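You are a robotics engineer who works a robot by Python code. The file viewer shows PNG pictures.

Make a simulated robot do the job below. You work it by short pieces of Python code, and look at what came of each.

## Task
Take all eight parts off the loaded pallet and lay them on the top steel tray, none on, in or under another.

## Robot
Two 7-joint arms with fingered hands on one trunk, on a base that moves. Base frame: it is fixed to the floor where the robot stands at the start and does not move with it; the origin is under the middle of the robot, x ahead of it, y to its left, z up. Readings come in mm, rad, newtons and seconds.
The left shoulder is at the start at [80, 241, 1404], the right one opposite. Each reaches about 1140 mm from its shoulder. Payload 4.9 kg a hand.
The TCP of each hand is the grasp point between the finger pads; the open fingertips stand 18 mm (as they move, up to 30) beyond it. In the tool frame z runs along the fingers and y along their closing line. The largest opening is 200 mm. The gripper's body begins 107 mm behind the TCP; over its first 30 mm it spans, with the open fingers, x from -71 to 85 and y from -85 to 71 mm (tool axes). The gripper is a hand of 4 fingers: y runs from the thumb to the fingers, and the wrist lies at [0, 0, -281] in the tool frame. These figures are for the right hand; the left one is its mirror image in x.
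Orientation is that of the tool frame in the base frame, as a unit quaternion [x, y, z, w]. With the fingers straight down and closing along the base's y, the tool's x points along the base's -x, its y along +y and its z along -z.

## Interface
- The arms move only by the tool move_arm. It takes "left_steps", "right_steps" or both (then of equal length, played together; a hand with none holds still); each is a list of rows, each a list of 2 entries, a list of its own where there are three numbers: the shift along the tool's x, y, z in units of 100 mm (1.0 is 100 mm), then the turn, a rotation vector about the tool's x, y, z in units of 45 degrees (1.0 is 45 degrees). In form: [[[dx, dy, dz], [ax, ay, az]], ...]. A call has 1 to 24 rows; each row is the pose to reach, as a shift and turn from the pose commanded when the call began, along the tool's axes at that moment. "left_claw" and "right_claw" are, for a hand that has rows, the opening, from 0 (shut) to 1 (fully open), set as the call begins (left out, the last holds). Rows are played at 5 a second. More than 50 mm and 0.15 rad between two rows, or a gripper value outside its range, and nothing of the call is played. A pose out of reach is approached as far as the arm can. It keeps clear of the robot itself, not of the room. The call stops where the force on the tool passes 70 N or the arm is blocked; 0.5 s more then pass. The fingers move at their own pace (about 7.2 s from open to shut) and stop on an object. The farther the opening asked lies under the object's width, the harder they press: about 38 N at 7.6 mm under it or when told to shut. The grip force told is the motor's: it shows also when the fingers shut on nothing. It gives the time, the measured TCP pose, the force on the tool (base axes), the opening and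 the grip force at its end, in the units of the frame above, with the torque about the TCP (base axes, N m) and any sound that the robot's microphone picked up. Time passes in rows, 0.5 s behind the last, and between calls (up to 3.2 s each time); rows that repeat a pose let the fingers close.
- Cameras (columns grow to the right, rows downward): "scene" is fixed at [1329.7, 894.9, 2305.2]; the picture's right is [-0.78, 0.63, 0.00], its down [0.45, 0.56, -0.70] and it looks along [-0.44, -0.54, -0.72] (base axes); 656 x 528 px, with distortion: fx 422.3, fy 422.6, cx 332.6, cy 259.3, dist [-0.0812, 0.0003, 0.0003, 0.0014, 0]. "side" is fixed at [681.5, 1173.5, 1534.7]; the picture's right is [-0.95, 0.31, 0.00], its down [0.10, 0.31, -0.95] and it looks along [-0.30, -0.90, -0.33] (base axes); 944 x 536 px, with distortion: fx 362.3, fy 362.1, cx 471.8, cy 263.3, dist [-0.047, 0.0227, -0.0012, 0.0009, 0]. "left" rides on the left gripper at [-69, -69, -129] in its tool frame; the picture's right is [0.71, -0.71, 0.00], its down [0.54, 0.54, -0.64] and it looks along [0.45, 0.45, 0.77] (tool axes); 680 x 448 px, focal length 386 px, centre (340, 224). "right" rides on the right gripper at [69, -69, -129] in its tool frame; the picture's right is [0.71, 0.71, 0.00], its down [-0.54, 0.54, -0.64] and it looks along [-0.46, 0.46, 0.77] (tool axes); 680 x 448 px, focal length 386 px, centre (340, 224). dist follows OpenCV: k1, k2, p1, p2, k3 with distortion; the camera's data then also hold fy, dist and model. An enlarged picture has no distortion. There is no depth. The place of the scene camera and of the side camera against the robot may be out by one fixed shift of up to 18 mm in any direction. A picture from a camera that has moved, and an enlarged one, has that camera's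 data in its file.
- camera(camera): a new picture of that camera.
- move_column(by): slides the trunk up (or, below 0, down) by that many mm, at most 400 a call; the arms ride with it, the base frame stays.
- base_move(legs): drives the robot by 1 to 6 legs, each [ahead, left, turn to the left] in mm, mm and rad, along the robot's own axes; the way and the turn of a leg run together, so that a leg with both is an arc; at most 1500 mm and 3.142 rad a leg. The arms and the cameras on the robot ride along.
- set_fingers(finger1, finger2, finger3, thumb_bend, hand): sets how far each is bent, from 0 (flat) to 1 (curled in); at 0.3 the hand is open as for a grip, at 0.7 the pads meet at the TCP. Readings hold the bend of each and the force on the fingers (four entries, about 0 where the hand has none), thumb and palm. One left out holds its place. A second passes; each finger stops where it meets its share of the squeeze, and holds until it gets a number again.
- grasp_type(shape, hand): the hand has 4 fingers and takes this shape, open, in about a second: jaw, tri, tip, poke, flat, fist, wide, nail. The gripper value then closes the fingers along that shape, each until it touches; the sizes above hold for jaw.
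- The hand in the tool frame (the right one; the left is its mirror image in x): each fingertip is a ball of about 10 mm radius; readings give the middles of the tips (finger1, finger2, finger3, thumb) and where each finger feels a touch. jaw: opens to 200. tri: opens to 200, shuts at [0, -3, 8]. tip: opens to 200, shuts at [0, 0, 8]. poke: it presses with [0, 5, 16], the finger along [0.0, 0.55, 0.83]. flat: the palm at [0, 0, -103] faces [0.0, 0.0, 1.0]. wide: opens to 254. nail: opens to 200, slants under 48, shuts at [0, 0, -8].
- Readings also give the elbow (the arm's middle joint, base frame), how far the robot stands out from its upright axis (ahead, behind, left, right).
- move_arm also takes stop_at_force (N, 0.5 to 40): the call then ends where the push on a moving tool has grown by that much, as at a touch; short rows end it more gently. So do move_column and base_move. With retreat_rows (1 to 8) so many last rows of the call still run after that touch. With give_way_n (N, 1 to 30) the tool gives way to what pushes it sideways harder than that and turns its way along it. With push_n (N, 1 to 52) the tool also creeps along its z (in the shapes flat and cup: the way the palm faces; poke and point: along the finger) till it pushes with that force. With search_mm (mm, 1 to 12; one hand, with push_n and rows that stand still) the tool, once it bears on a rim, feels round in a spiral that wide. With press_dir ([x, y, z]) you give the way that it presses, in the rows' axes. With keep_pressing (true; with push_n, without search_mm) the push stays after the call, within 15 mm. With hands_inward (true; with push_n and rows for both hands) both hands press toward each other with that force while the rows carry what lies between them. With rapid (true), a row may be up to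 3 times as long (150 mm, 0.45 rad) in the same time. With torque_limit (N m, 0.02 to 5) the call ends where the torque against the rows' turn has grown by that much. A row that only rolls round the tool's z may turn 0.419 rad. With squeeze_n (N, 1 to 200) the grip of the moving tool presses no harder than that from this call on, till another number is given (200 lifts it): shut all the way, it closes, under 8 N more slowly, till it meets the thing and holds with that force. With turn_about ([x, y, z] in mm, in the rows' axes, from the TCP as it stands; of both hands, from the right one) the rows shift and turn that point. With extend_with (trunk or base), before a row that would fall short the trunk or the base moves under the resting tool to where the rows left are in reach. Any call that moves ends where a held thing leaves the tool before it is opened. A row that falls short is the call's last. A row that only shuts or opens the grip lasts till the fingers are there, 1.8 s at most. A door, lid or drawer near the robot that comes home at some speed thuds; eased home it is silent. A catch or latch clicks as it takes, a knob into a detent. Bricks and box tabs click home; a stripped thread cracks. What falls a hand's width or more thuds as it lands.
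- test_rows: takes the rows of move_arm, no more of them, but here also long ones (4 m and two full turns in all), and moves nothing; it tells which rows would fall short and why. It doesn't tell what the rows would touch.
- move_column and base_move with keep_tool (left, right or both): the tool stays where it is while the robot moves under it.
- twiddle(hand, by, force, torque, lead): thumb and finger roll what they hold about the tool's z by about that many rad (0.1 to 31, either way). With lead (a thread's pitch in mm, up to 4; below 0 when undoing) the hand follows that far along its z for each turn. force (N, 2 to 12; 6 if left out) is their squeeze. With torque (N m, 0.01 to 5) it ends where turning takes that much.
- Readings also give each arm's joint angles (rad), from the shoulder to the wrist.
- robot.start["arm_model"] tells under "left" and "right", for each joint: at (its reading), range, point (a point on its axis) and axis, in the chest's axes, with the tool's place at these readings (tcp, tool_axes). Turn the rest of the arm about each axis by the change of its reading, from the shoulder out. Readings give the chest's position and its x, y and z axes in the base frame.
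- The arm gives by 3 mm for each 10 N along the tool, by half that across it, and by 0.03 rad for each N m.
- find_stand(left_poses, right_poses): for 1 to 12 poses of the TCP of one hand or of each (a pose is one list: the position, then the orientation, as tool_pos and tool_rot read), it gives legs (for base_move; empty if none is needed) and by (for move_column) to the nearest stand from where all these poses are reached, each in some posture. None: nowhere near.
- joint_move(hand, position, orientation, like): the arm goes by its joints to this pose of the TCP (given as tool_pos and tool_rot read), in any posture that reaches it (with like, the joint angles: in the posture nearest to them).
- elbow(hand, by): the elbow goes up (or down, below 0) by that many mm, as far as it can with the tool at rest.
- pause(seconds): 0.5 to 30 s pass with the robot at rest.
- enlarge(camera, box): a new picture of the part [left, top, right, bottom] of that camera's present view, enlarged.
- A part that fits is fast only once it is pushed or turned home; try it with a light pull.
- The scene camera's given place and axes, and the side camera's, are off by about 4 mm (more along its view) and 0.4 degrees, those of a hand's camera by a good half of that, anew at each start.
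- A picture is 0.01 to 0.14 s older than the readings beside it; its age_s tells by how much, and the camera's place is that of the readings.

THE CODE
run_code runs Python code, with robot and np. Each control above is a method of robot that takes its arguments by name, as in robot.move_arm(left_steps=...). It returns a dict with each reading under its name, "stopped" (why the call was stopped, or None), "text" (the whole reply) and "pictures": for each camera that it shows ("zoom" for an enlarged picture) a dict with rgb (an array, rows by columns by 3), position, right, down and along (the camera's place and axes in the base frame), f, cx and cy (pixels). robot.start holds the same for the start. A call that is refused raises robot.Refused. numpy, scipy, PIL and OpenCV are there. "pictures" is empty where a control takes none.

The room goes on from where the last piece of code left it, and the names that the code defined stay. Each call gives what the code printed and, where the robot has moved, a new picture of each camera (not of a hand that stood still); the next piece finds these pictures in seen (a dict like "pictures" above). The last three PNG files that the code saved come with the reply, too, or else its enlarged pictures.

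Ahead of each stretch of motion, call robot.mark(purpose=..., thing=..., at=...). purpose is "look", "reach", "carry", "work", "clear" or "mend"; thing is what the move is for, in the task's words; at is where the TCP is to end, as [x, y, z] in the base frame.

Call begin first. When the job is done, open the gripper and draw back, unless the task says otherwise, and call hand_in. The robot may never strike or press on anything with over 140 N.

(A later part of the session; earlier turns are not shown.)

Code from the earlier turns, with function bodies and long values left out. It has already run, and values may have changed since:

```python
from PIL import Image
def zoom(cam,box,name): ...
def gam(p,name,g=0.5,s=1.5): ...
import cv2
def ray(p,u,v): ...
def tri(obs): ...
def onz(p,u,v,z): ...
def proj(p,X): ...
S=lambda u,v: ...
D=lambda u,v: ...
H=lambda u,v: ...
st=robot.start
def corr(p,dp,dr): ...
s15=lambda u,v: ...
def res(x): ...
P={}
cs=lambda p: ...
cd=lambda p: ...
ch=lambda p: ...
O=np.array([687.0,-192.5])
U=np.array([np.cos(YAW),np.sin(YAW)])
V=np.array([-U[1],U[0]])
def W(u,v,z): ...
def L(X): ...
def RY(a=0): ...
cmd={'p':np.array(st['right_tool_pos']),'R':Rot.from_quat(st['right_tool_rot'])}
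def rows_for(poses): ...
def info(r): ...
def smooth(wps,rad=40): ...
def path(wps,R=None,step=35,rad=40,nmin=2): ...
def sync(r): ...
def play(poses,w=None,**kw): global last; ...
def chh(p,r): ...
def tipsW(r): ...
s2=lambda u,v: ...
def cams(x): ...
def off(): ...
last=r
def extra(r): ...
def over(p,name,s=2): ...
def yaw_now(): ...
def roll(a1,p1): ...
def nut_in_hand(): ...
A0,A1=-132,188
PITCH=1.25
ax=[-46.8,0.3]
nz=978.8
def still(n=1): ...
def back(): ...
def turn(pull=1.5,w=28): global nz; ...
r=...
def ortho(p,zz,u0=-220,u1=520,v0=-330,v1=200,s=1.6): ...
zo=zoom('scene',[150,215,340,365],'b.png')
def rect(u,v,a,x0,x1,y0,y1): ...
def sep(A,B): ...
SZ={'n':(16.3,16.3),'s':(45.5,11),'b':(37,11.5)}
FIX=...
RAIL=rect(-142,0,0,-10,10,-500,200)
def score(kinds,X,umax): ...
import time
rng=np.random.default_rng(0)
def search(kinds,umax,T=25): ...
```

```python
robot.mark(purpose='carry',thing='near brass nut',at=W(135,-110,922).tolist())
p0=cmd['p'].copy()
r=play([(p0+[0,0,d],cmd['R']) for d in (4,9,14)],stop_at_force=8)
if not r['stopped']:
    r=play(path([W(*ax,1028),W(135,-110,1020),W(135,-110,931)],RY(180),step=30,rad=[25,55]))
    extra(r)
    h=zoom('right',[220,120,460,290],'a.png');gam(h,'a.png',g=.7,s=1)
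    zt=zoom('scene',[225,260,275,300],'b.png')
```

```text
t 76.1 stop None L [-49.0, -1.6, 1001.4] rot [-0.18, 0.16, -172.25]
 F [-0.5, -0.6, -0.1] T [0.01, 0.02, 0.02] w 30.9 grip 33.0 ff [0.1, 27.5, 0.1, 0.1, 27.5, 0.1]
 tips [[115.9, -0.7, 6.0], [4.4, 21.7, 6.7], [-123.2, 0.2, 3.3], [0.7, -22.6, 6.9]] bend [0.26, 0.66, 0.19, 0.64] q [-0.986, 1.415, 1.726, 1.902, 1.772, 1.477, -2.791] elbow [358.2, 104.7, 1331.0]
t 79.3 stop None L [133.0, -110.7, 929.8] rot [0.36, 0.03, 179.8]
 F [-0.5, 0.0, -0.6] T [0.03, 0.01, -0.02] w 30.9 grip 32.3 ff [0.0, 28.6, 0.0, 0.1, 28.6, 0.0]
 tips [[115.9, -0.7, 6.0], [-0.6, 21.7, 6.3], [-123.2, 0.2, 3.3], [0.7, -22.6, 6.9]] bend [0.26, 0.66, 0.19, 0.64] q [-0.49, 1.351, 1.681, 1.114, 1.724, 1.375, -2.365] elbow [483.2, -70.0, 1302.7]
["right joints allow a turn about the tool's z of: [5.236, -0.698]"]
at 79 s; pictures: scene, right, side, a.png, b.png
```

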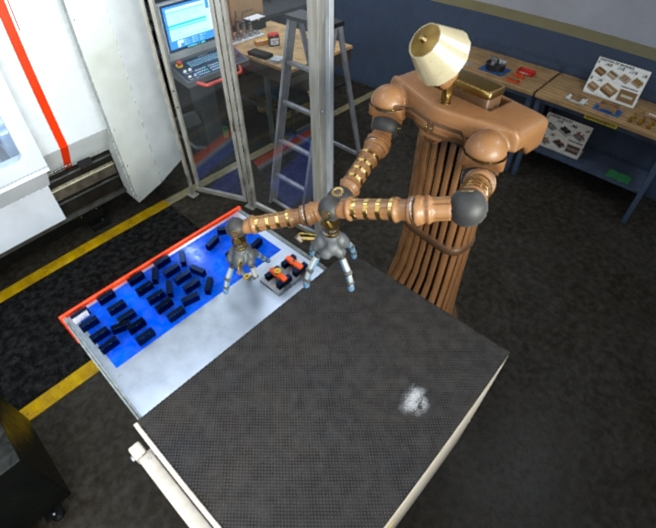

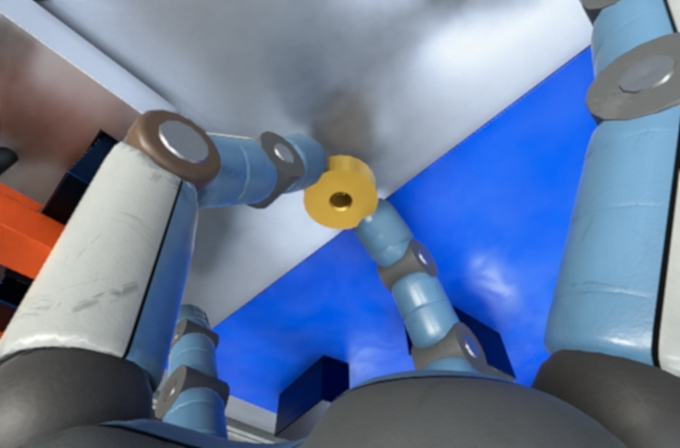

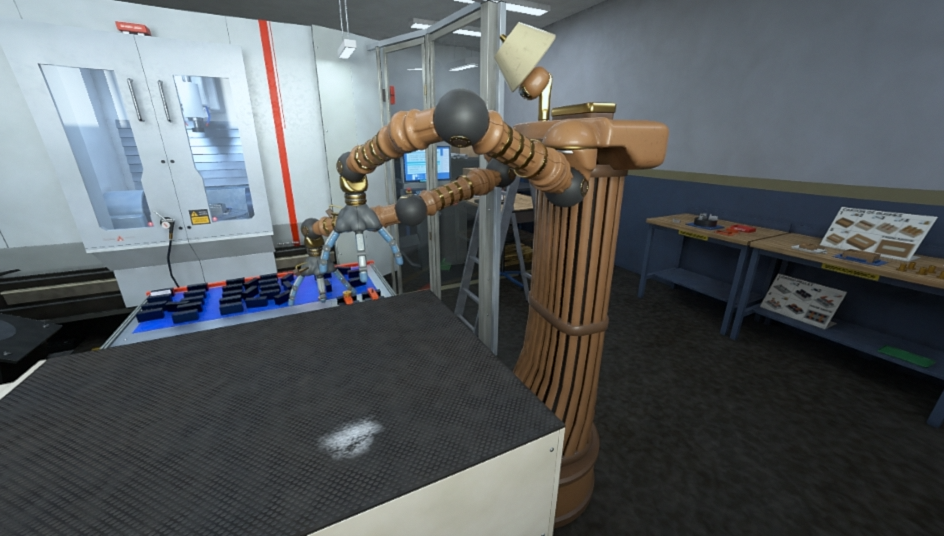

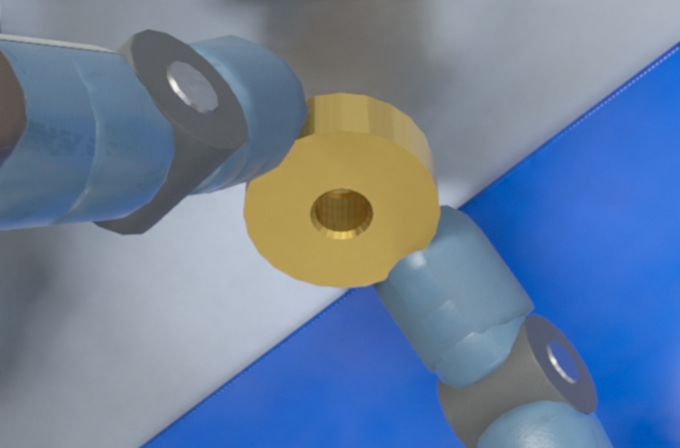

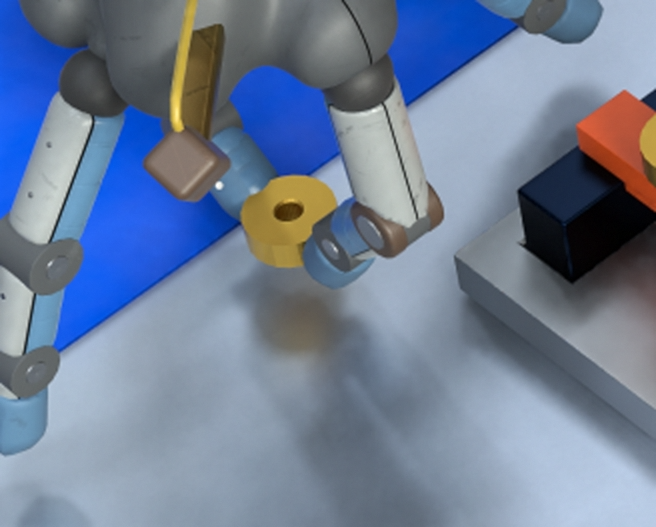

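```python
def down(dz,f=3,step=2.0):
    p0=cmd['p'].copy();R=cmd['R']
    r=play([(p0-[0,0,d],R) for d in np.arange(step,dz+.01,step)],stop_at_force=f);extra(r);return r
r=down(16)
zt=zoom('scene',[225,260,275,300],'b.png')
```

```text
t 81.5 stop stopped in row 8 (right hand): the force on the tool changed by as much as was asked; the commanded pose now lies on the row's line, as far along as the tool got L [133.5, -110.7, 918.6] rot [0.36, 0.03, 179.8]
 F [0.1, 0.6, 0.6] T [0.02, -0.01, 0.01] w 30.9 grip 32.4 ff [0.0, 28.3, 0.1, 0.0, 28.7, 0.0]
 tips [[115.9, -0.7, 6.0], [0.4, 22.6, 7.2], [-123.2, 0.2, 3.3], [0.7, -22.6, 6.9]] bend [0.26, 0.66, 0.19, 0.64] q [-0.487, 1.339, 1.688, 1.101, 1.731, 1.363, -2.358] elbow [484.3, -72.9, 1293.6]
["right joints allow a turn about the tool's z of: [5.236, -0.698]", "stopped in row 8 (right hand): the force on the tool changed by as much as was asked; the commanded pose now lies on the row's line, as far along as the tool got"]
at 82 s; pictures: scene, right, side, b.png
```

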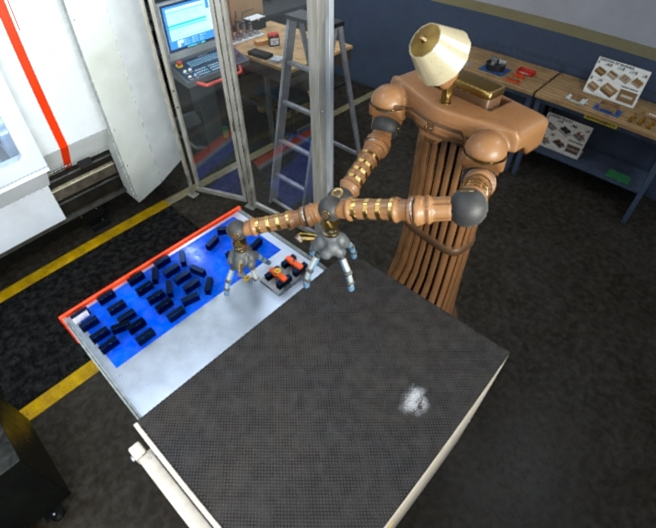

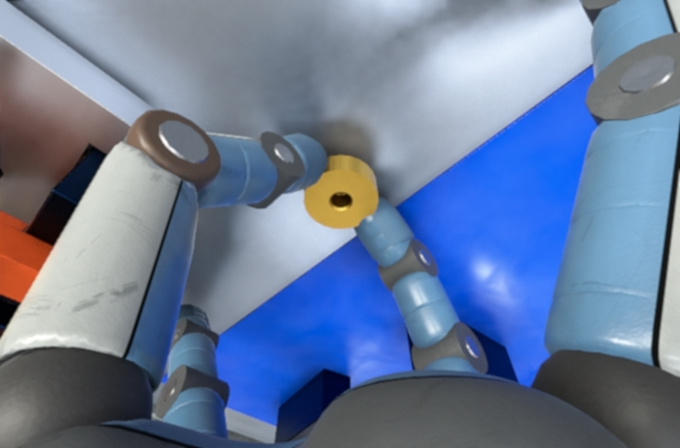

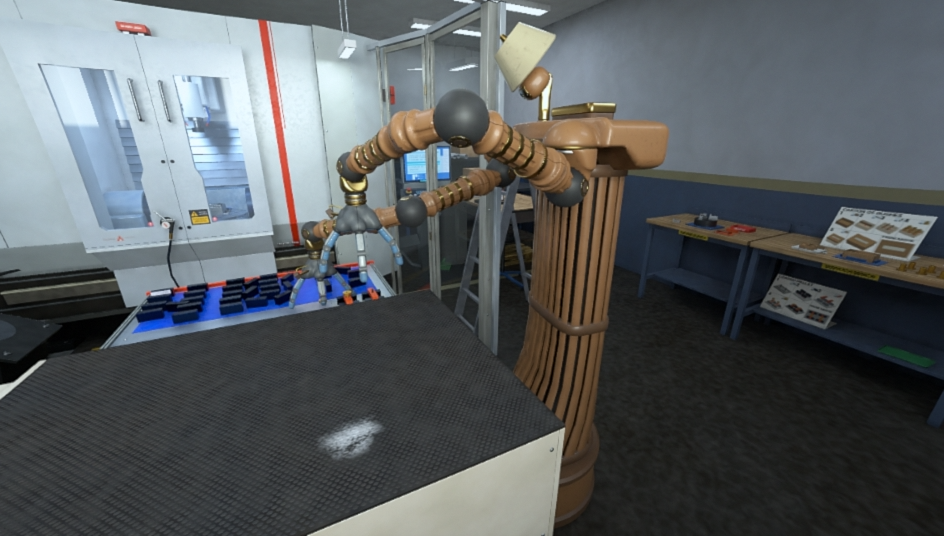

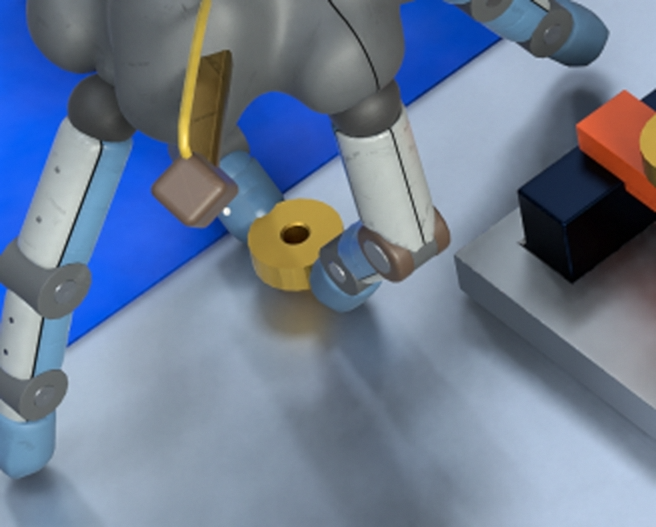

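```python
cmd['p']=W(135,-110,918.6);cmd['R']=RY(180)
def down(dz,f=3,step=2.0):
    p0=cmd['p'].copy();R=cmd['R']
    r=play([(p0-[0,0,d],R) for d in np.arange(step,dz+.01,step)],stop_at_force=f)
    if r['stopped']:cmd['p']=np.r_[p0[:2],r['right_tool_pos'][2]];cmd['R']=R
    return r
def pathy(wps,a1,step=30,rad=40,nmin=4,t0=0,t1=1):
    """rows along a rounded path, with the yaw going to a1 between the shares t0 and t1 of the time"""
    a0=yaw_now();n=max(nmin,int(np.ceil(np.radians(abs(a1-a0))/.40*1.22/(t1-t0))))
    ps=path(wps,None,step,rad,nmin=n);n=len(ps)
    tt=np.linspace(0,1,201);vv=np.minimum(1,np.minimum(tt,1-tt)/.17+.05);ff=np.r_[0,np.cumsum(vv[1:]+vv[:-1])]
    f=np.interp((np.arange(1,n+1)/n-t0)/(t1-t0),tt,ff/ff[-1])
    return [(p,RY(a0+(a1-a0)*x)) for (p,_),x in zip(ps,f)]
robot.mark(purpose='clear',thing='near brass nut',at=W(125,-98,1015).tolist())
r=play(still(1)+path([W(135,-110,975),W(125,-98,1015)],step=35),w=44)
ax=[48.9,0.0];nz=977.0
robot.mark(purpose='reach',thing='far brass nut on the pallet',at=W(*ax,980).tolist())
r=robot.grasp_type(shape='jaw',hand='right');info(r)
print(yaw_now())
r=play(pathy([W(*ax,1025),W(*ax,1010)],A0,rad=15),w=44)
h=nut_in_hand();h=zoom('right',[280,115,400,205],'a.png');gam(h,'a.png',g=.7,s=1);print(nz,proj(chh(h,r),W(*ax,nz)))
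zt=zoom('scene',[225,250,315,310],'b.png')
```

```text
t 83.8 stop None L [126.2, -98.6, 1014.6] rot [0.17, 0.19, -179.97]
 F [-0.2, 0.3, 0.5] T [0.03, 0.01, 0.0] w 45.1 grip 0.0 ff [0.0, 0.1, 0.0, 0.0, 0.0, 0.0]
 tips [[145.3, 0.9, -11.5], [-0.3, 32.3, 7.7], [-145.4, -0.2, -12.1], [-0.1, -31.1, 7.5]] bend [0.0, 0.61, 0.0, 0.61] q [-0.564, 1.45, 1.639, 1.257, 1.672, 1.464, -2.417] elbow [479.6, -35.7, 1346.5]
t 84.8 stop None L [126.1, -98.3, 1014.5] rot [0.17, 0.19, -179.97]
 F [0.0, 0.3, -0.7] T [0.01, 0.01, 0.03] w 190.8 grip 0.0 ff [0.0, 0.0, 0.0, 0.0, 0.0, 0.0]
 tips [[109.9, -0.1, 9.0], [0.3, 107.8, 8.9], [-108.1, -0.7, 8.7], [-0.1, -108.9, 8.7]] bend [0.3, 0.3, 0.3, 0.32] q [-0.564, 1.45, 1.639, 1.255, 1.67, 1.466, -2.417] elbow [479.6, -35.7, 1346.5]
180.0
Traceback (most recent call last):
  File "code27", line 20, in <module>
    r=play(pathy([W(*ax,1025),W(*ax,1010)],A0,rad=15),w=44)
  File "code8", line 27, in play
    r=robot.move_arm(right_steps=rows_for(poses),**kw);last=r
Refused: row 2 steps farther than a row can; nothing moved
at 85 s; pictures: scene, right, side
```

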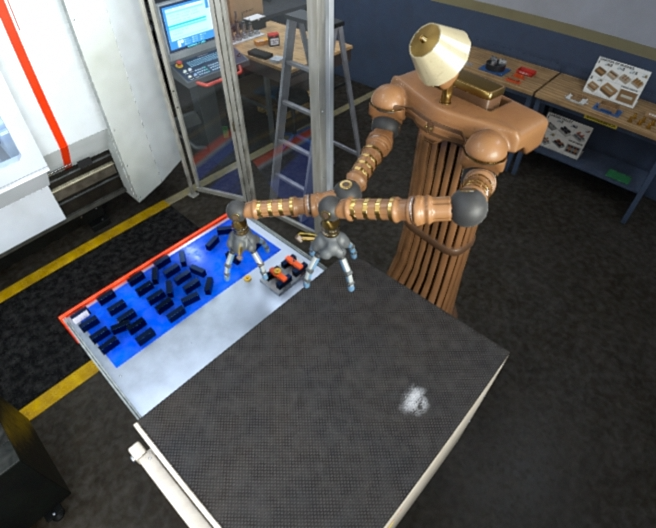

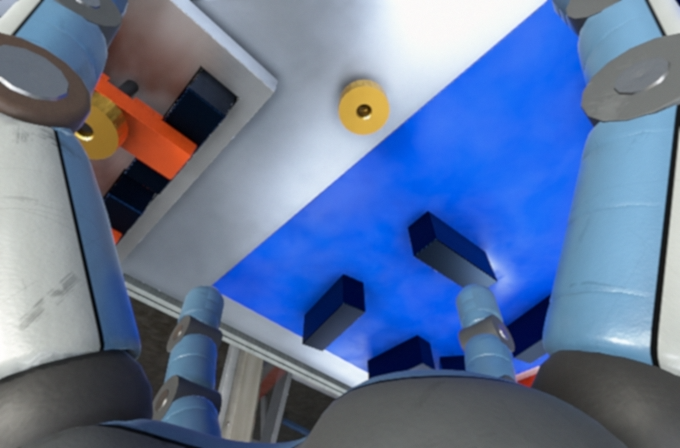

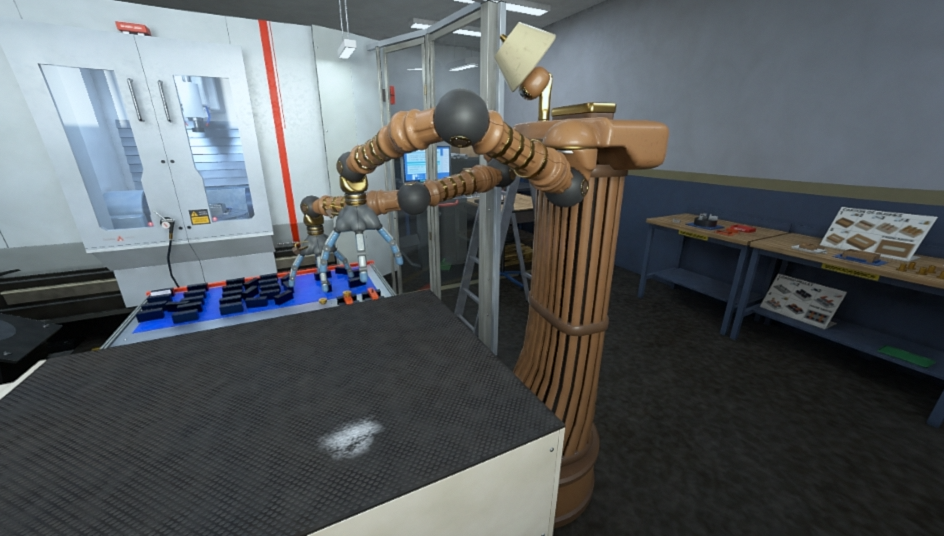

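```python
A0,A1=-125,193
r=play(pathy([W(*ax,1025),W(*ax,1010)],A0,rad=15,nmin=24),w=44,rapid=True);extra(r)
h=zoom('right',[280,115,400,205],'a.png');gam(h,'a.png',g=.7,s=1);print(nz,proj(chh(h,r),W(*ax,nz)))
zt=zoom('scene',[225,250,315,310],'b.png')
```

```text
t 89.9 stop None L [47.3, -1.7, 1010.0] rot [-0.01, 0.14, -125.16]
 F [0.3, -0.5, 0.3] T [-0.01, 0.03, 0.02] w 43.8 grip 0.0 ff [0.0, 0.0, 0.1, 0.1, 0.0, 0.0]
 tips [[30.8, -0.7, 7.6], [0.1, 32.3, 8.1], [-31.6, -0.7, 7.9], [-0.2, -30.7, 8.1]] bend [0.61, 0.61, 0.61, 0.61] q [-0.838, 1.524, 1.77, 1.6, 1.634, 1.374, 2.834] elbow [408.6, 62.0, 1379.1]
["right joints allow a turn about the tool's z of: [0.0, -6.109]"]
977.0 [358.16105059 234.5948029 ]
at 90 s; pictures: scene, right, side, a.png, b.png
```

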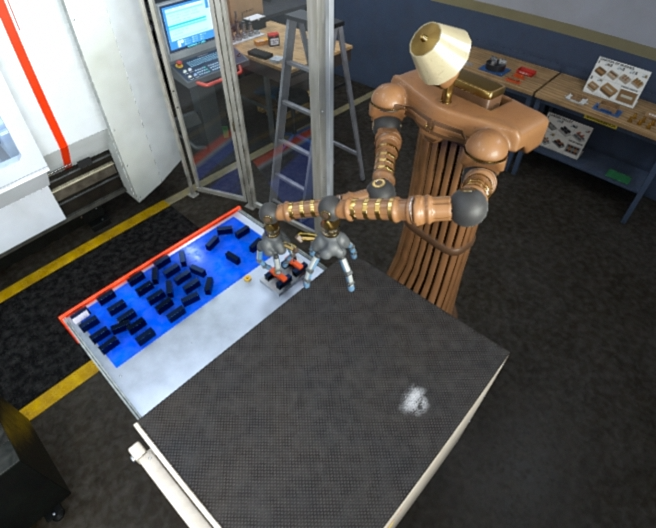

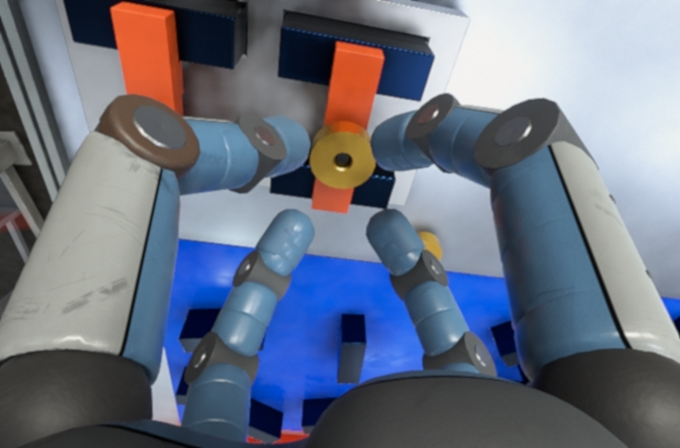

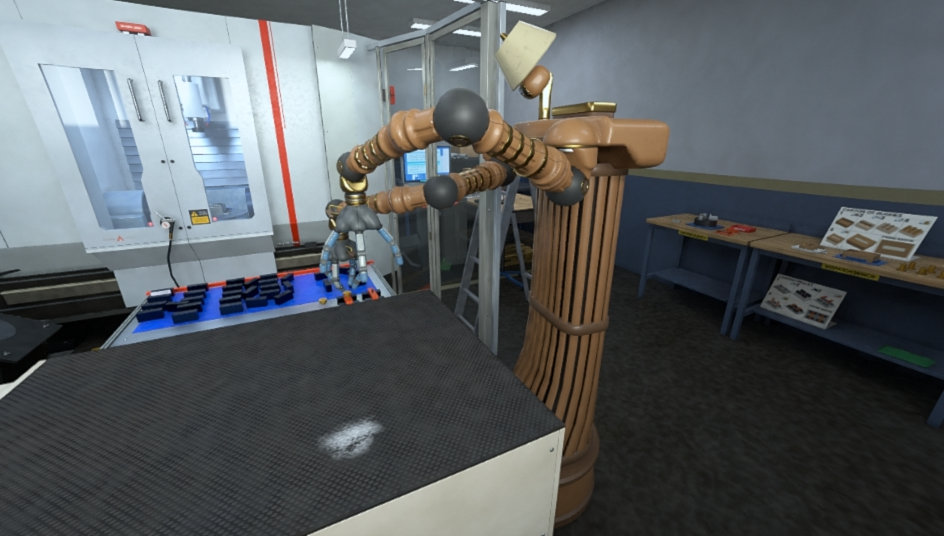

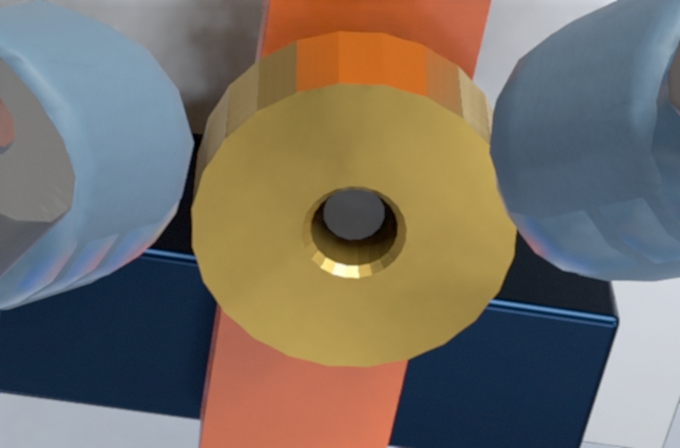

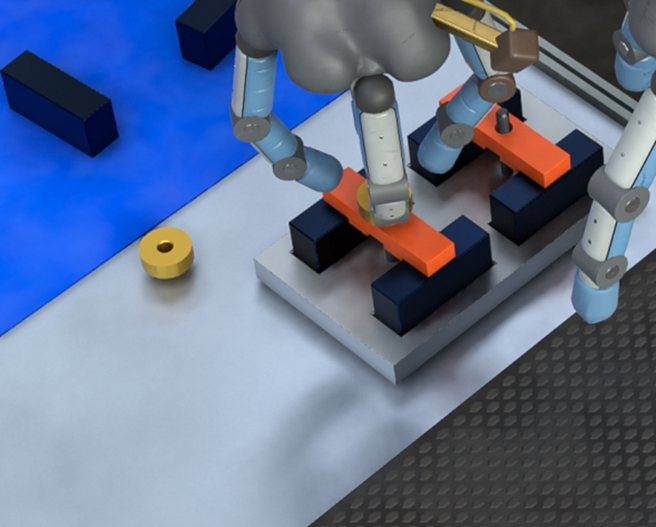

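```python
ax=[49.5,0.6];A0=-122
r=play(pathy([W(*ax,nz+2.5)],A0,step=12))
robot.mark(purpose='work',thing='far brass nut on the pallet',at=W(*ax,986).tolist())
def turn(pull=1.0,w=26,**kw):
    global nz
    nz+=PITCH*(A1-yaw_now())/360
    return play(still(1)+roll(A1,W(*ax,nz+2.5+pull)),w=w,**kw)
def back():
    return play(still(1)+roll(A0,W(*ax,nz+2.5)),w=40)
r=turn(pull=0,torque_limit=0.7)
def chk():
    h=nut_in_hand();gam(h,'a.png',g=.7,s=1);print(nz,proj(chh(h,last),np.r_[P['nutB'][:2],nz]))
    zs=zoom('side',[335,284,360,300],'b.png');print(proj(cd(zs),P['nutB']),proj(cd(zs),P['nutB']+[0,0,nz-977]))
    zt=zoom('scene',[265,260,290,280],'c.png');print(proj(cs(zt),P['nutB']),proj(cs(zt),P['nutB']+[0,0,nz-977]),proj(cs(zt),P['pal-y+x']))
chk()
```

```text
t 91.2 stop None L [47.9, 1.6, 978.8] rot [0.29, -0.12, -122.02]
 F [0.2, 0.3, -0.5] T [0.03, -0.02, 0.0] w 43.8 grip 0.0 ff [0.0, 0.1, 0.1, 0.0, 0.0, 0.0]
 tips [[30.8, -0.7, 7.6], [0.1, 32.3, 8.1], [-31.6, -0.7, 7.9], [-0.2, -30.7, 8.1]] bend [0.61, 0.61, 0.61, 0.61] q [-0.834, 1.489, 1.801, 1.58, 1.665, 1.339, 2.787] elbow [410.5, 61.3, 1362.4]
t 95.7 stop None L [48.6, -0.1, 977.8] rot [0.19, -0.32, -166.67]
 F [2.2, -0.3, -0.1] T [-0.04, 0.02, -0.01] w 31.9 grip 29.4 ff [25.9, 25.8, 25.4, 0.0, 23.6, 0.0]
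 tips [[22.0, -0.8, 5.9], [-0.3, 22.9, 6.8], [-21.6, 0.2, 6.2], [-0.4, -21.7, 6.2]] bend [0.66, 0.66, 0.66, 0.64] q [-0.86, 1.241, 1.532, 1.581, 1.902, 1.602, -2.656] elbow [388.2, 54.8, 1260.8]
978.09375 [359.95102088 281.34854813]
[463.94840625 267.98025298] [463.45737927 263.94433734]
[328.25627891 268.38302873] [327.92547307 265.95953297] [ 76.89283901 391.70876201]
at 96 s; pictures: scene, right, side, a.png, b.png, c.png
```

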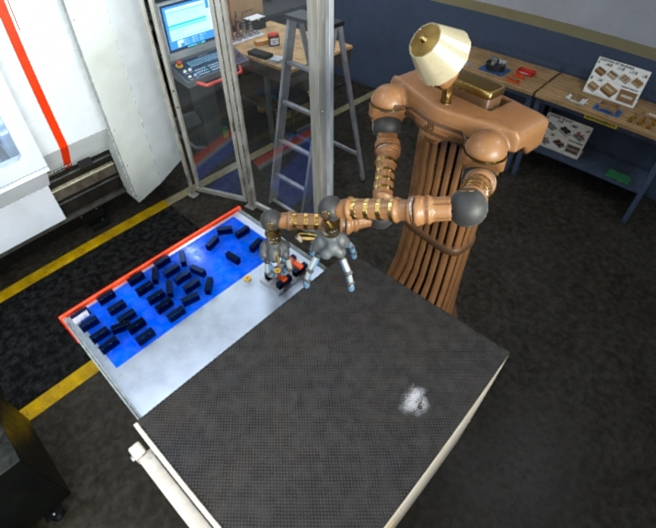

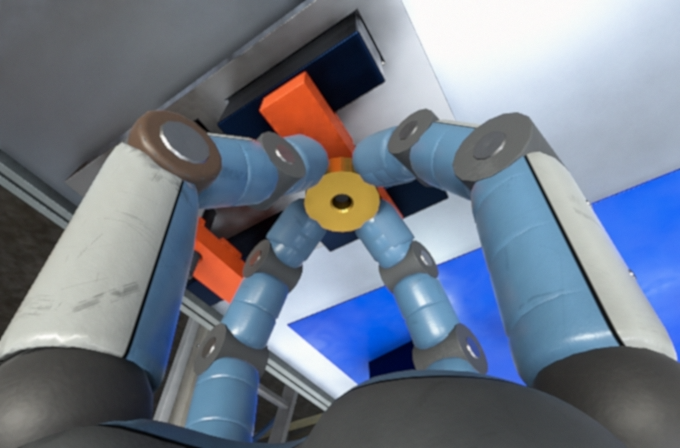

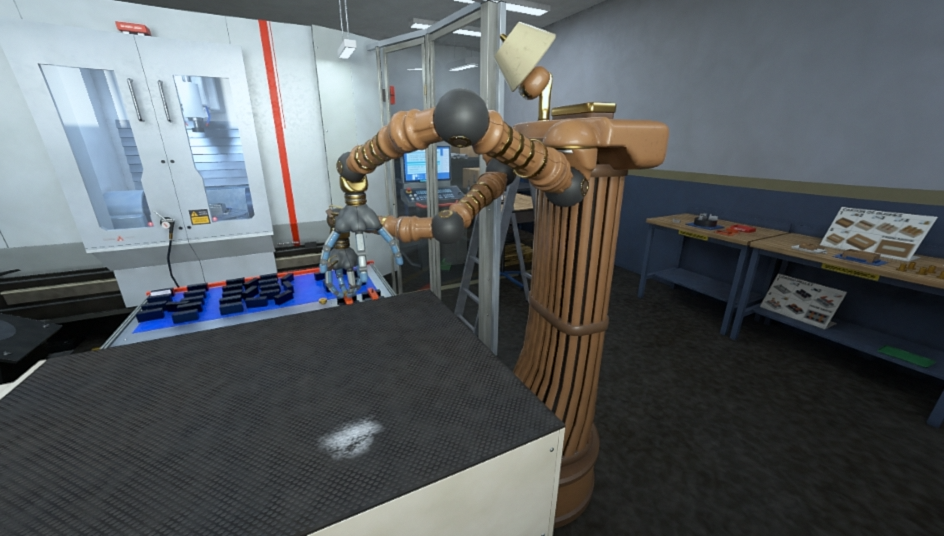

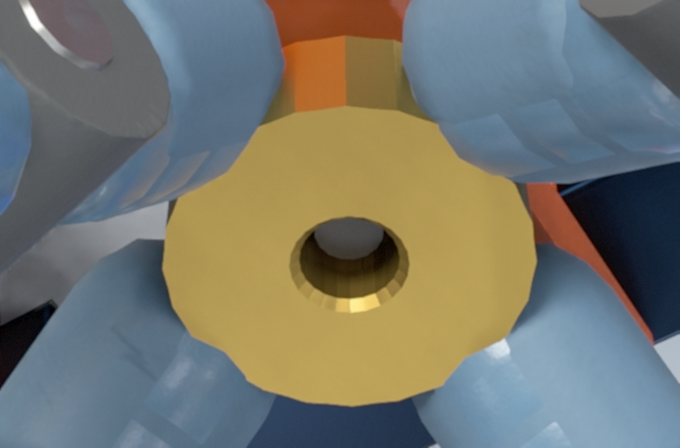

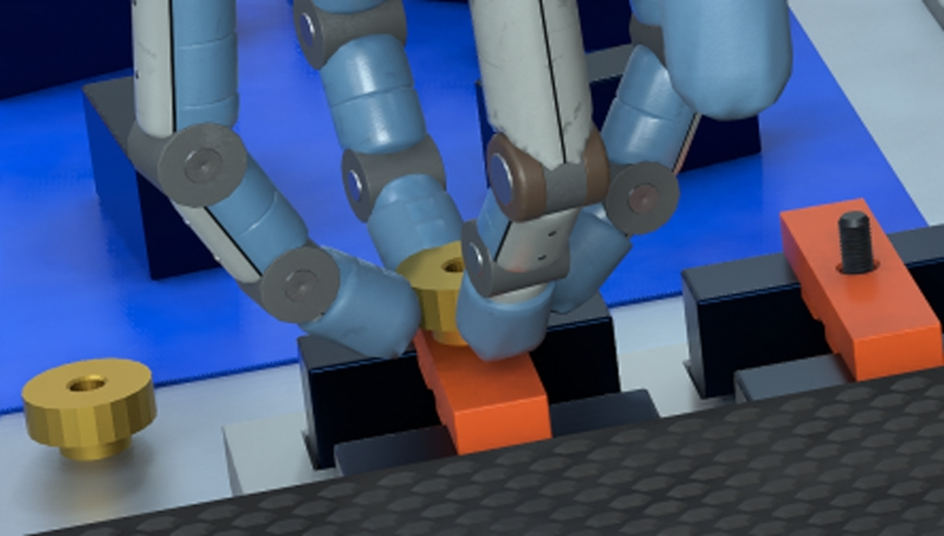

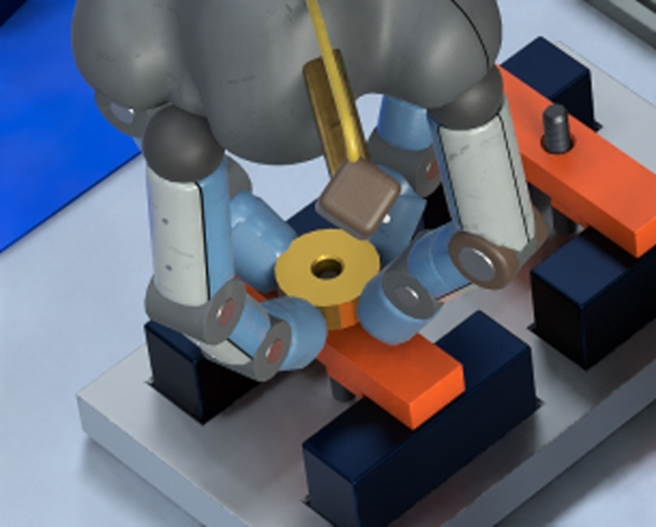

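```python
for k in range(3):
    r=back()
    if r['stopped']:break
    r=turn(pull=0.3 if k<2 else 2.0,w=27)
    if r['stopped']:break
extra(r);chk()
```

```text
t 100.4 stop None L [47.5, -0.7, 979.2] rot [-0.02, 0.28, -122.18]
 F [-0.4, -0.6, -0.4] T [0.05, 0.01, 0.0] w 40.6 grip 0.0 ff [0.0, 0.0, 0.0, 0.1, 0.0, 0.0]
 tips [[28.9, 0.5, 8.2], [0.4, 29.0, 7.6], [-29.3, -0.1, 8.1], [-0.9, -30.2, 8.0]] bend [0.62, 0.62, 0.62, 0.62] q [-0.833, 1.492, 1.798, 1.581, 1.66, 1.344, 2.789] elbow [406.3, 63.7, 1360.6]
t 105.1 stop None L [47.8, -0.5, 979.1] rot [0.34, 0.02, -166.79]
 F [-0.8, 0.7, -2.3] T [0.02, -0.03, 0.07] w 34.0 grip 35.3 ff [28.7, 28.9, 32.1, 0.1, 26.7, 0.0]
 tips [[22.8, 1.2, 6.2], [2.0, 22.7, 6.3], [-21.4, 1.0, 5.7], [0.4, -20.8, 5.0]] bend [0.66, 0.66, 0.67, 0.63] q [-0.86, 1.262, 1.552, 1.588, 1.887, 1.59, -2.665] elbow [390.4, 53.6, 1267.3]
t 109.8 stop None L [47.3, 0.4, 981.0] rot [0.14, 0.01, -122.02]
 F [-1.0, -2.5, -1.5] T [-0.02, -0.06, 0.04] w 40.4 grip 0.0 ff [0.1, 0.6, 2.9, 0.0, 1.3, 0.0]
 tips [[25.4, 1.3, 5.7], [2.7, 25.7, 5.9], [-24.1, -0.3, 6.6], [-0.3, -22.8, 4.3]] bend [0.64, 0.64, 0.65, 0.62] q [-0.834, 1.506, 1.806, 1.585, 1.649, 1.332, 2.786] elbow [410.5, 62.3, 1362.6]
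t 114.5 stop None L [49.5, 1.3, 981.0] rot [0.02, -0.34, -166.79]
 F [3.6, -2.2, -1.1] T [-0.04, -0.04, -0.03] w 37.3 grip 37.8 ff [35.3, 32.8, 30.0, 0.0, 27.3, 0.0]
 tips [[20.7, -0.7, 5.0], [1.5, 22.0, 5.5], [-21.7, 0.3, 5.8], [-0.3, -20.4, 3.9]] bend [0.67, 0.66, 0.66, 0.63] q [-0.86, 1.267, 1.555, 1.578, 1.876, 1.583, -2.663] elbow [390.1, 54.5, 1272.0]
t 118.6 stop None L [47.9, -0.5, 980.6] rot [0.15, -0.13, -122.02]
 F [-1.0, 0.8, -3.0] T [0.0, 0.04, 0.01] w 41.1 grip 0.1 ff [4.9, 4.3, 4.7, 0.0, 5.7, 0.1]
 tips [[22.8, -1.5, 5.8], [1.5, 24.0, 4.6], [-24.5, 0.7, 5.8], [-0.9, -21.7, 2.9]] bend [0.66, 0.65, 0.65, 0.62] q [-0.831, 1.508, 1.808, 1.581, 1.644, 1.332, 2.789] elbow [412.0, 59.9, 1363.7]
t 122.8 stop None L [48.7, -0.5, 982.9] rot [0.2, -0.49, -167.03]
 F [2.0, -2.6, -3.3] T [-0.03, -0.02, -0.04] w 39.4 grip 38.1 ff [32.1, 29.4, 30.4, 0.0, 27.2, 0.0]
 tips [[21.3, -1.7, 5.1], [1.8, 22.2, 4.5], [-22.2, 0.5, 4.7], [-0.9, -21.7, 2.9]] bend [0.66, 0.67, 0.66, 0.62] q [-0.862, 1.279, 1.566, 1.587, 1.864, 1.569, -2.663] elbow [390.7, 57.8, 1274.2]
["right joints allow a turn about the tool's z of: [5.585, -0.349]"]
981.375 [343.34266517 264.31119111]
[463.94840625 267.98025298] [461.98278027 251.82411316]
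[328.25627891 268.38302873] [326.93130399 258.67621367] [ 76.89283901 391.70876201]
at 123 s; pictures: scene, right, side, a.png, b.png, c.png
```

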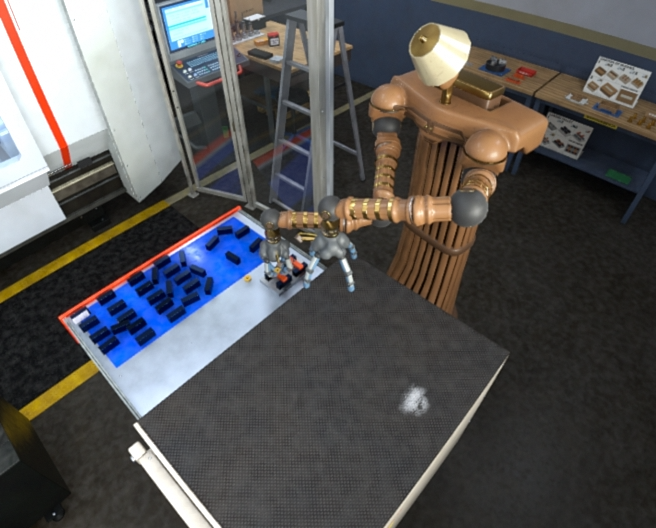

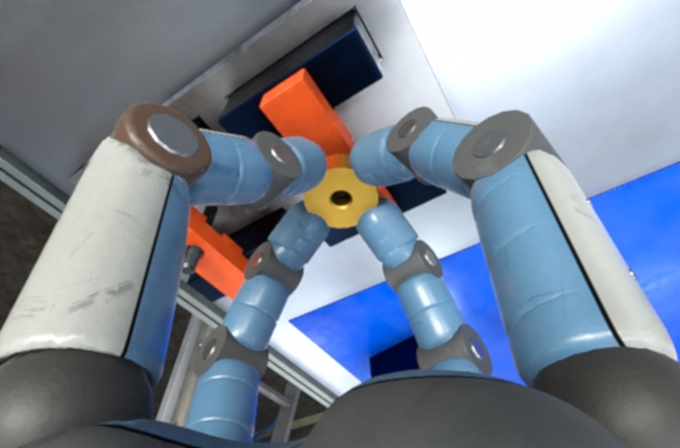

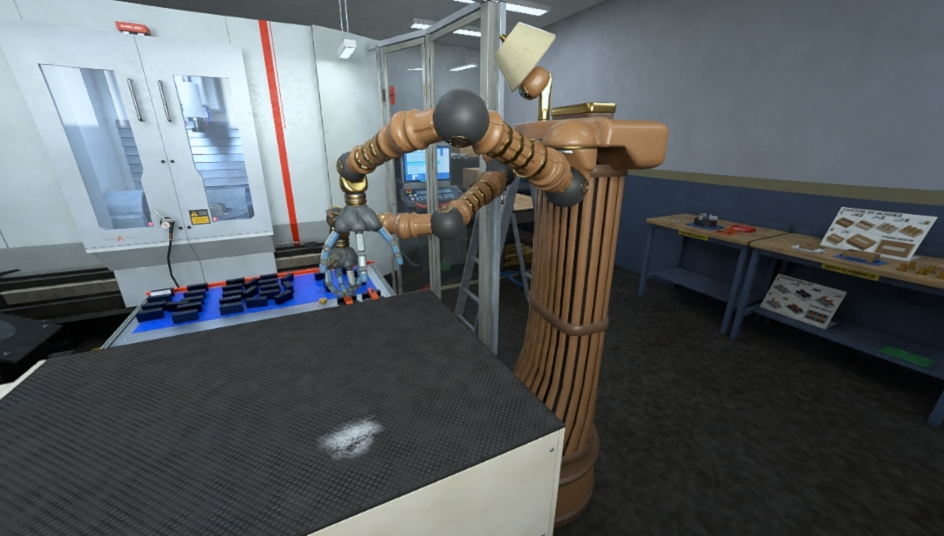

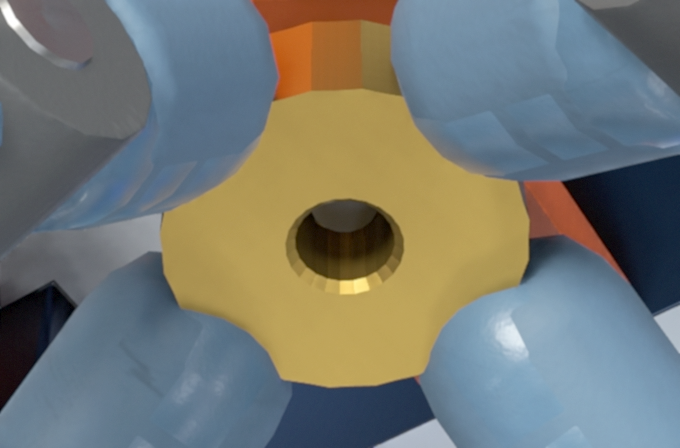

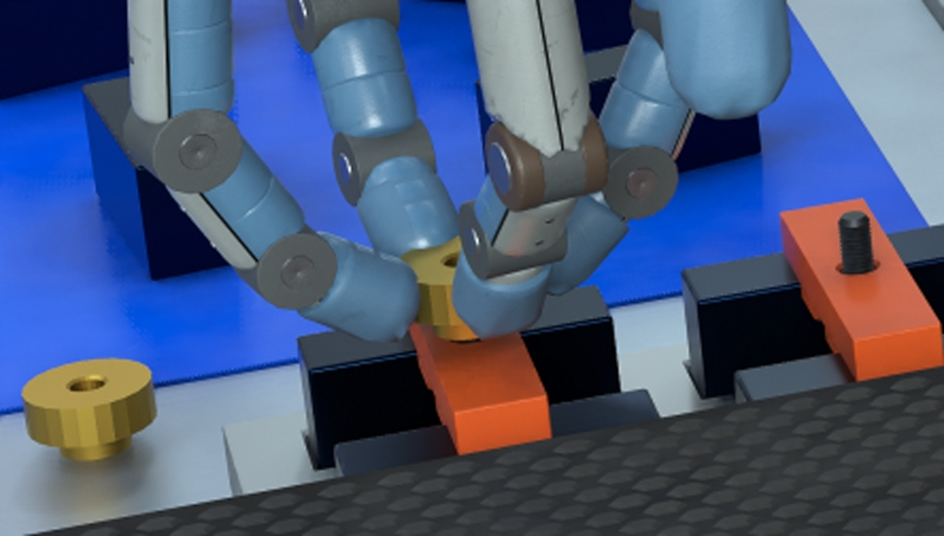

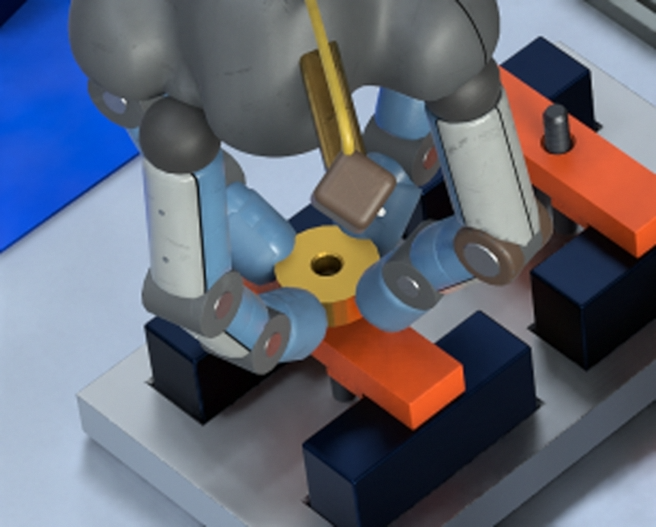

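```python
nz=979.2
def free(r):
    f=r['right_finger forces'];t=np.array(r['right_fingertips'])
    return max(f)<.5 and np.hypot(t[:,0],t[:,1]).min()>27.5
def back(w=46):
    r=play(still(1),w=w,squeeze_n=200)
    assert free(r),'not free'
    return play(roll(A0,W(*ax,nz+2.5)))
r=back(52)
r=turn(pull=0,w=0,squeeze_n=12)
chk()
```

```text
t 125.0 stop None L [47.9, -0.6, 981.2] rot [0.23, -0.83, -166.78]
 F [0.4, 0.1, 0.5] T [-0.01, 0.04, 0.02] w 51.8 grip 0.1 ff [0.0, 0.1, 0.1, 0.1, 0.0, 0.0]
 tips [[36.1, -0.3, 7.8], [1.1, 35.2, 8.1], [-34.1, 0.8, 8.3], [0.6, -36.7, 8.0]] bend [0.6, 0.6, 0.6, 0.6] q [-0.86, 1.279, 1.566, 1.583, 1.864, 1.569, -2.667] elbow [392.5, 57.2, 1274.6]
t 128.8 stop None L [49.1, 0.4, 980.4] rot [-0.15, 0.13, -122.18]
 F [1.2, -1.2, -0.3] T [-0.03, 0.01, -0.02] w 51.8 grip 0.1 ff [0.1, 0.1, 0.0, 0.1, 0.1, 0.0]
 tips [[36.1, -0.3, 7.8], [0.3, 35.7, 7.8], [-36.0, 0.7, 7.9], [0.4, -35.1, 7.7]] bend [0.6, 0.6, 0.6, 0.6] q [-0.827, 1.517, 1.815, 1.576, 1.632, 1.326, 2.794] elbow [411.9, 60.8, 1364.2]
t 134.1 stop None L [47.6, 0.3, 981.8] rot [0.35, -0.14, -167.03]
 F [0.4, 0.2, -1.1] T [0.02, -0.03, 0.02] w 25.6 grip 11.6 ff [11.1, 11.8, 9.2, 0.1, 11.9, 0.1]
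 tips [[22.4, 0.3, 8.4], [1.4, 22.6, 7.4], [-23.0, 0.5, 6.8], [-0.4, -21.7, 7.6]] bend [0.65, 0.65, 0.65, 0.65] q [-0.86, 1.292, 1.578, 1.585, 1.857, 1.56, -2.667] elbow [391.0, 57.3, 1278.0]
980.29375 [337.4529112  251.28542587]
[463.94840625 267.98025298] [462.46894749 255.82008473]
[328.25627891 268.38302873] [327.259197   261.07836992] [ 76.89283901 391.70876201]
at 134 s; pictures: scene, right, side, a.png, b.png, c.png
```

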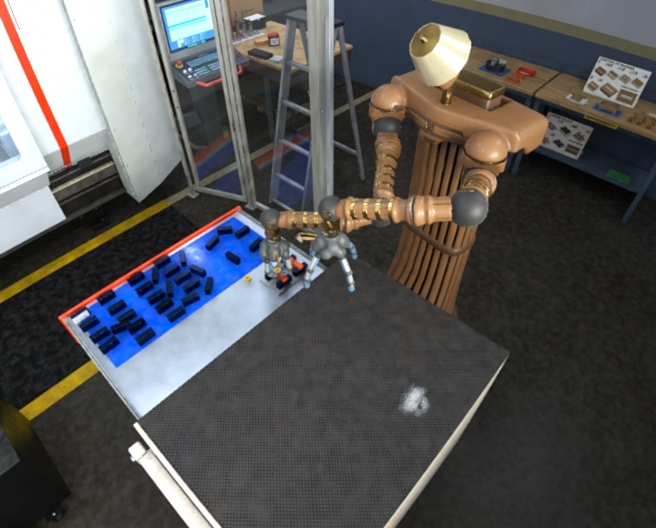

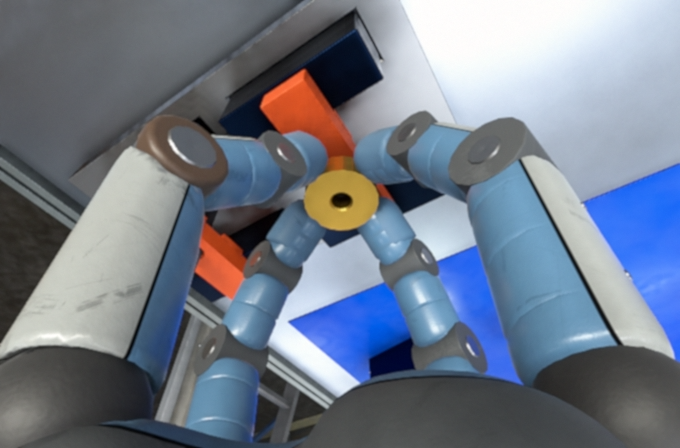

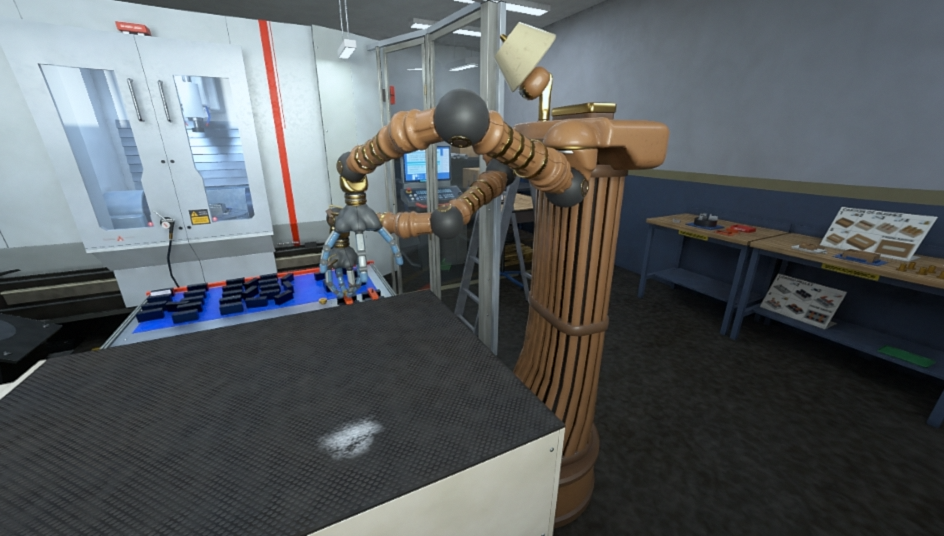

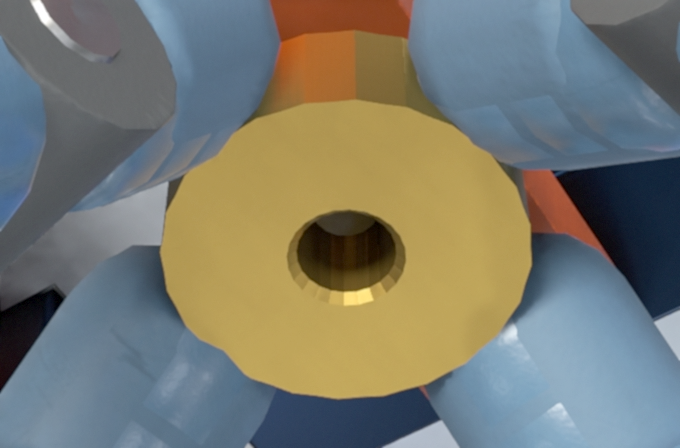

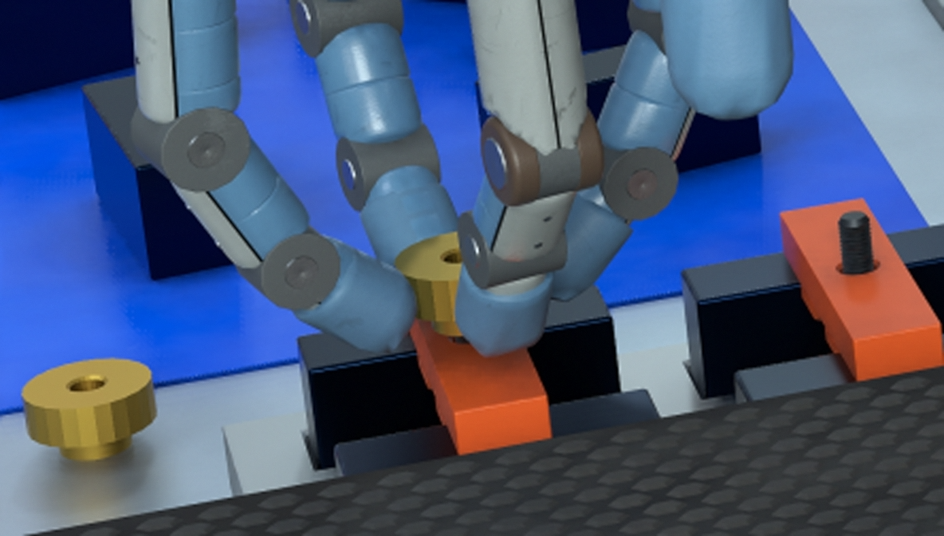

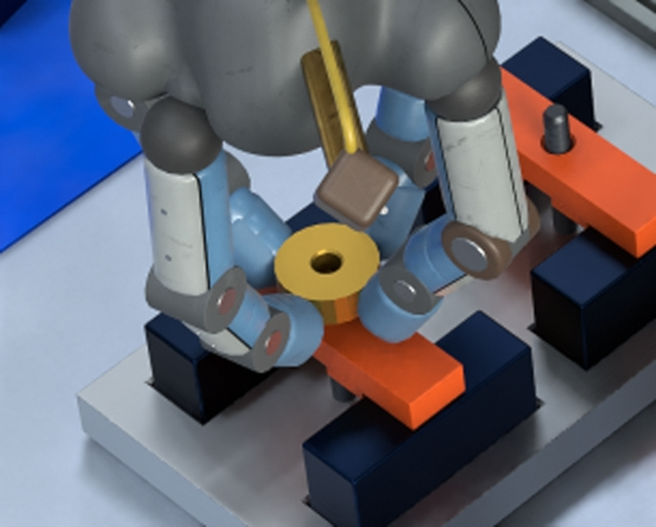

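```python
r=back(44)
r=turn(pull=2.5,w=0,squeeze_n=12)
chk()
```

```text
t 135.2 stop None L [48.1, 0.3, 983.8] rot [0.19, -0.32, -167.26]
 F [-0.1, -0.4, -0.4] T [0.01, -0.02, -0.01] w 44.1 grip 0.0 ff [0.0, 0.0, 0.0, 0.0, 0.0, 0.1]
 tips [[30.6, -0.3, 8.0], [-0.2, 31.1, 7.5], [-32.0, 0.3, 8.6], [-0.2, -31.7, 7.5]] bend [0.61, 0.61, 0.62, 0.61] q [-0.859, 1.293, 1.576, 1.583, 1.854, 1.564, -2.663] elbow [391.8, 59.7, 1281.0]
t 139.0 stop None L [48.6, 2.0, 983.2] rot [0.15, -0.13, -122.27]
 F [0.1, 0.0, 0.3] T [-0.01, 0.01, -0.02] w 44.0 grip 0.1 ff [0.1, 0.0, 0.1, 0.1, 0.1, 0.1]
 tips [[32.4, -0.5, 8.7], [0.6, 31.6, 8.1], [-32.0, 0.3, 8.6], [-0.2, -31.7, 7.5]] bend [0.61, 0.61, 0.62, 0.61] q [-0.833, 1.504, 1.806, 1.581, 1.648, 1.33, 2.791] elbow [407.4, 60.7, 1366.7]
t 143.8 stop None L [49.6, 0.7, 983.4] rot [0.02, -0.33, -166.67]
 F [2.5, -0.6, -4.7] T [-0.08, -0.06, -0.04] w 26.8 grip 12.5 ff [9.4, 11.5, 9.0, 0.0, 8.6, 0.0]
 tips [[23.2, -0.1, 7.8], [-0.6, 22.6, 9.3], [-23.4, -0.1, 7.8], [0.1, -21.9, 8.2]] bend [0.65, 0.64, 0.65, 0.64] q [-0.862, 1.299, 1.583, 1.585, 1.847, 1.555, -2.674] elbow [392.5, 60.6, 1281.5]
981.3875 [364.84199263 249.11912716]
[463.94840625 267.98025298] [461.97715839 251.77790505]
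[328.25627891 268.38302873] [326.92751164 258.64843082] [ 76.89283901 391.70876201]
at 144 s; pictures: scene, side, a.png, b.png, c.png
```

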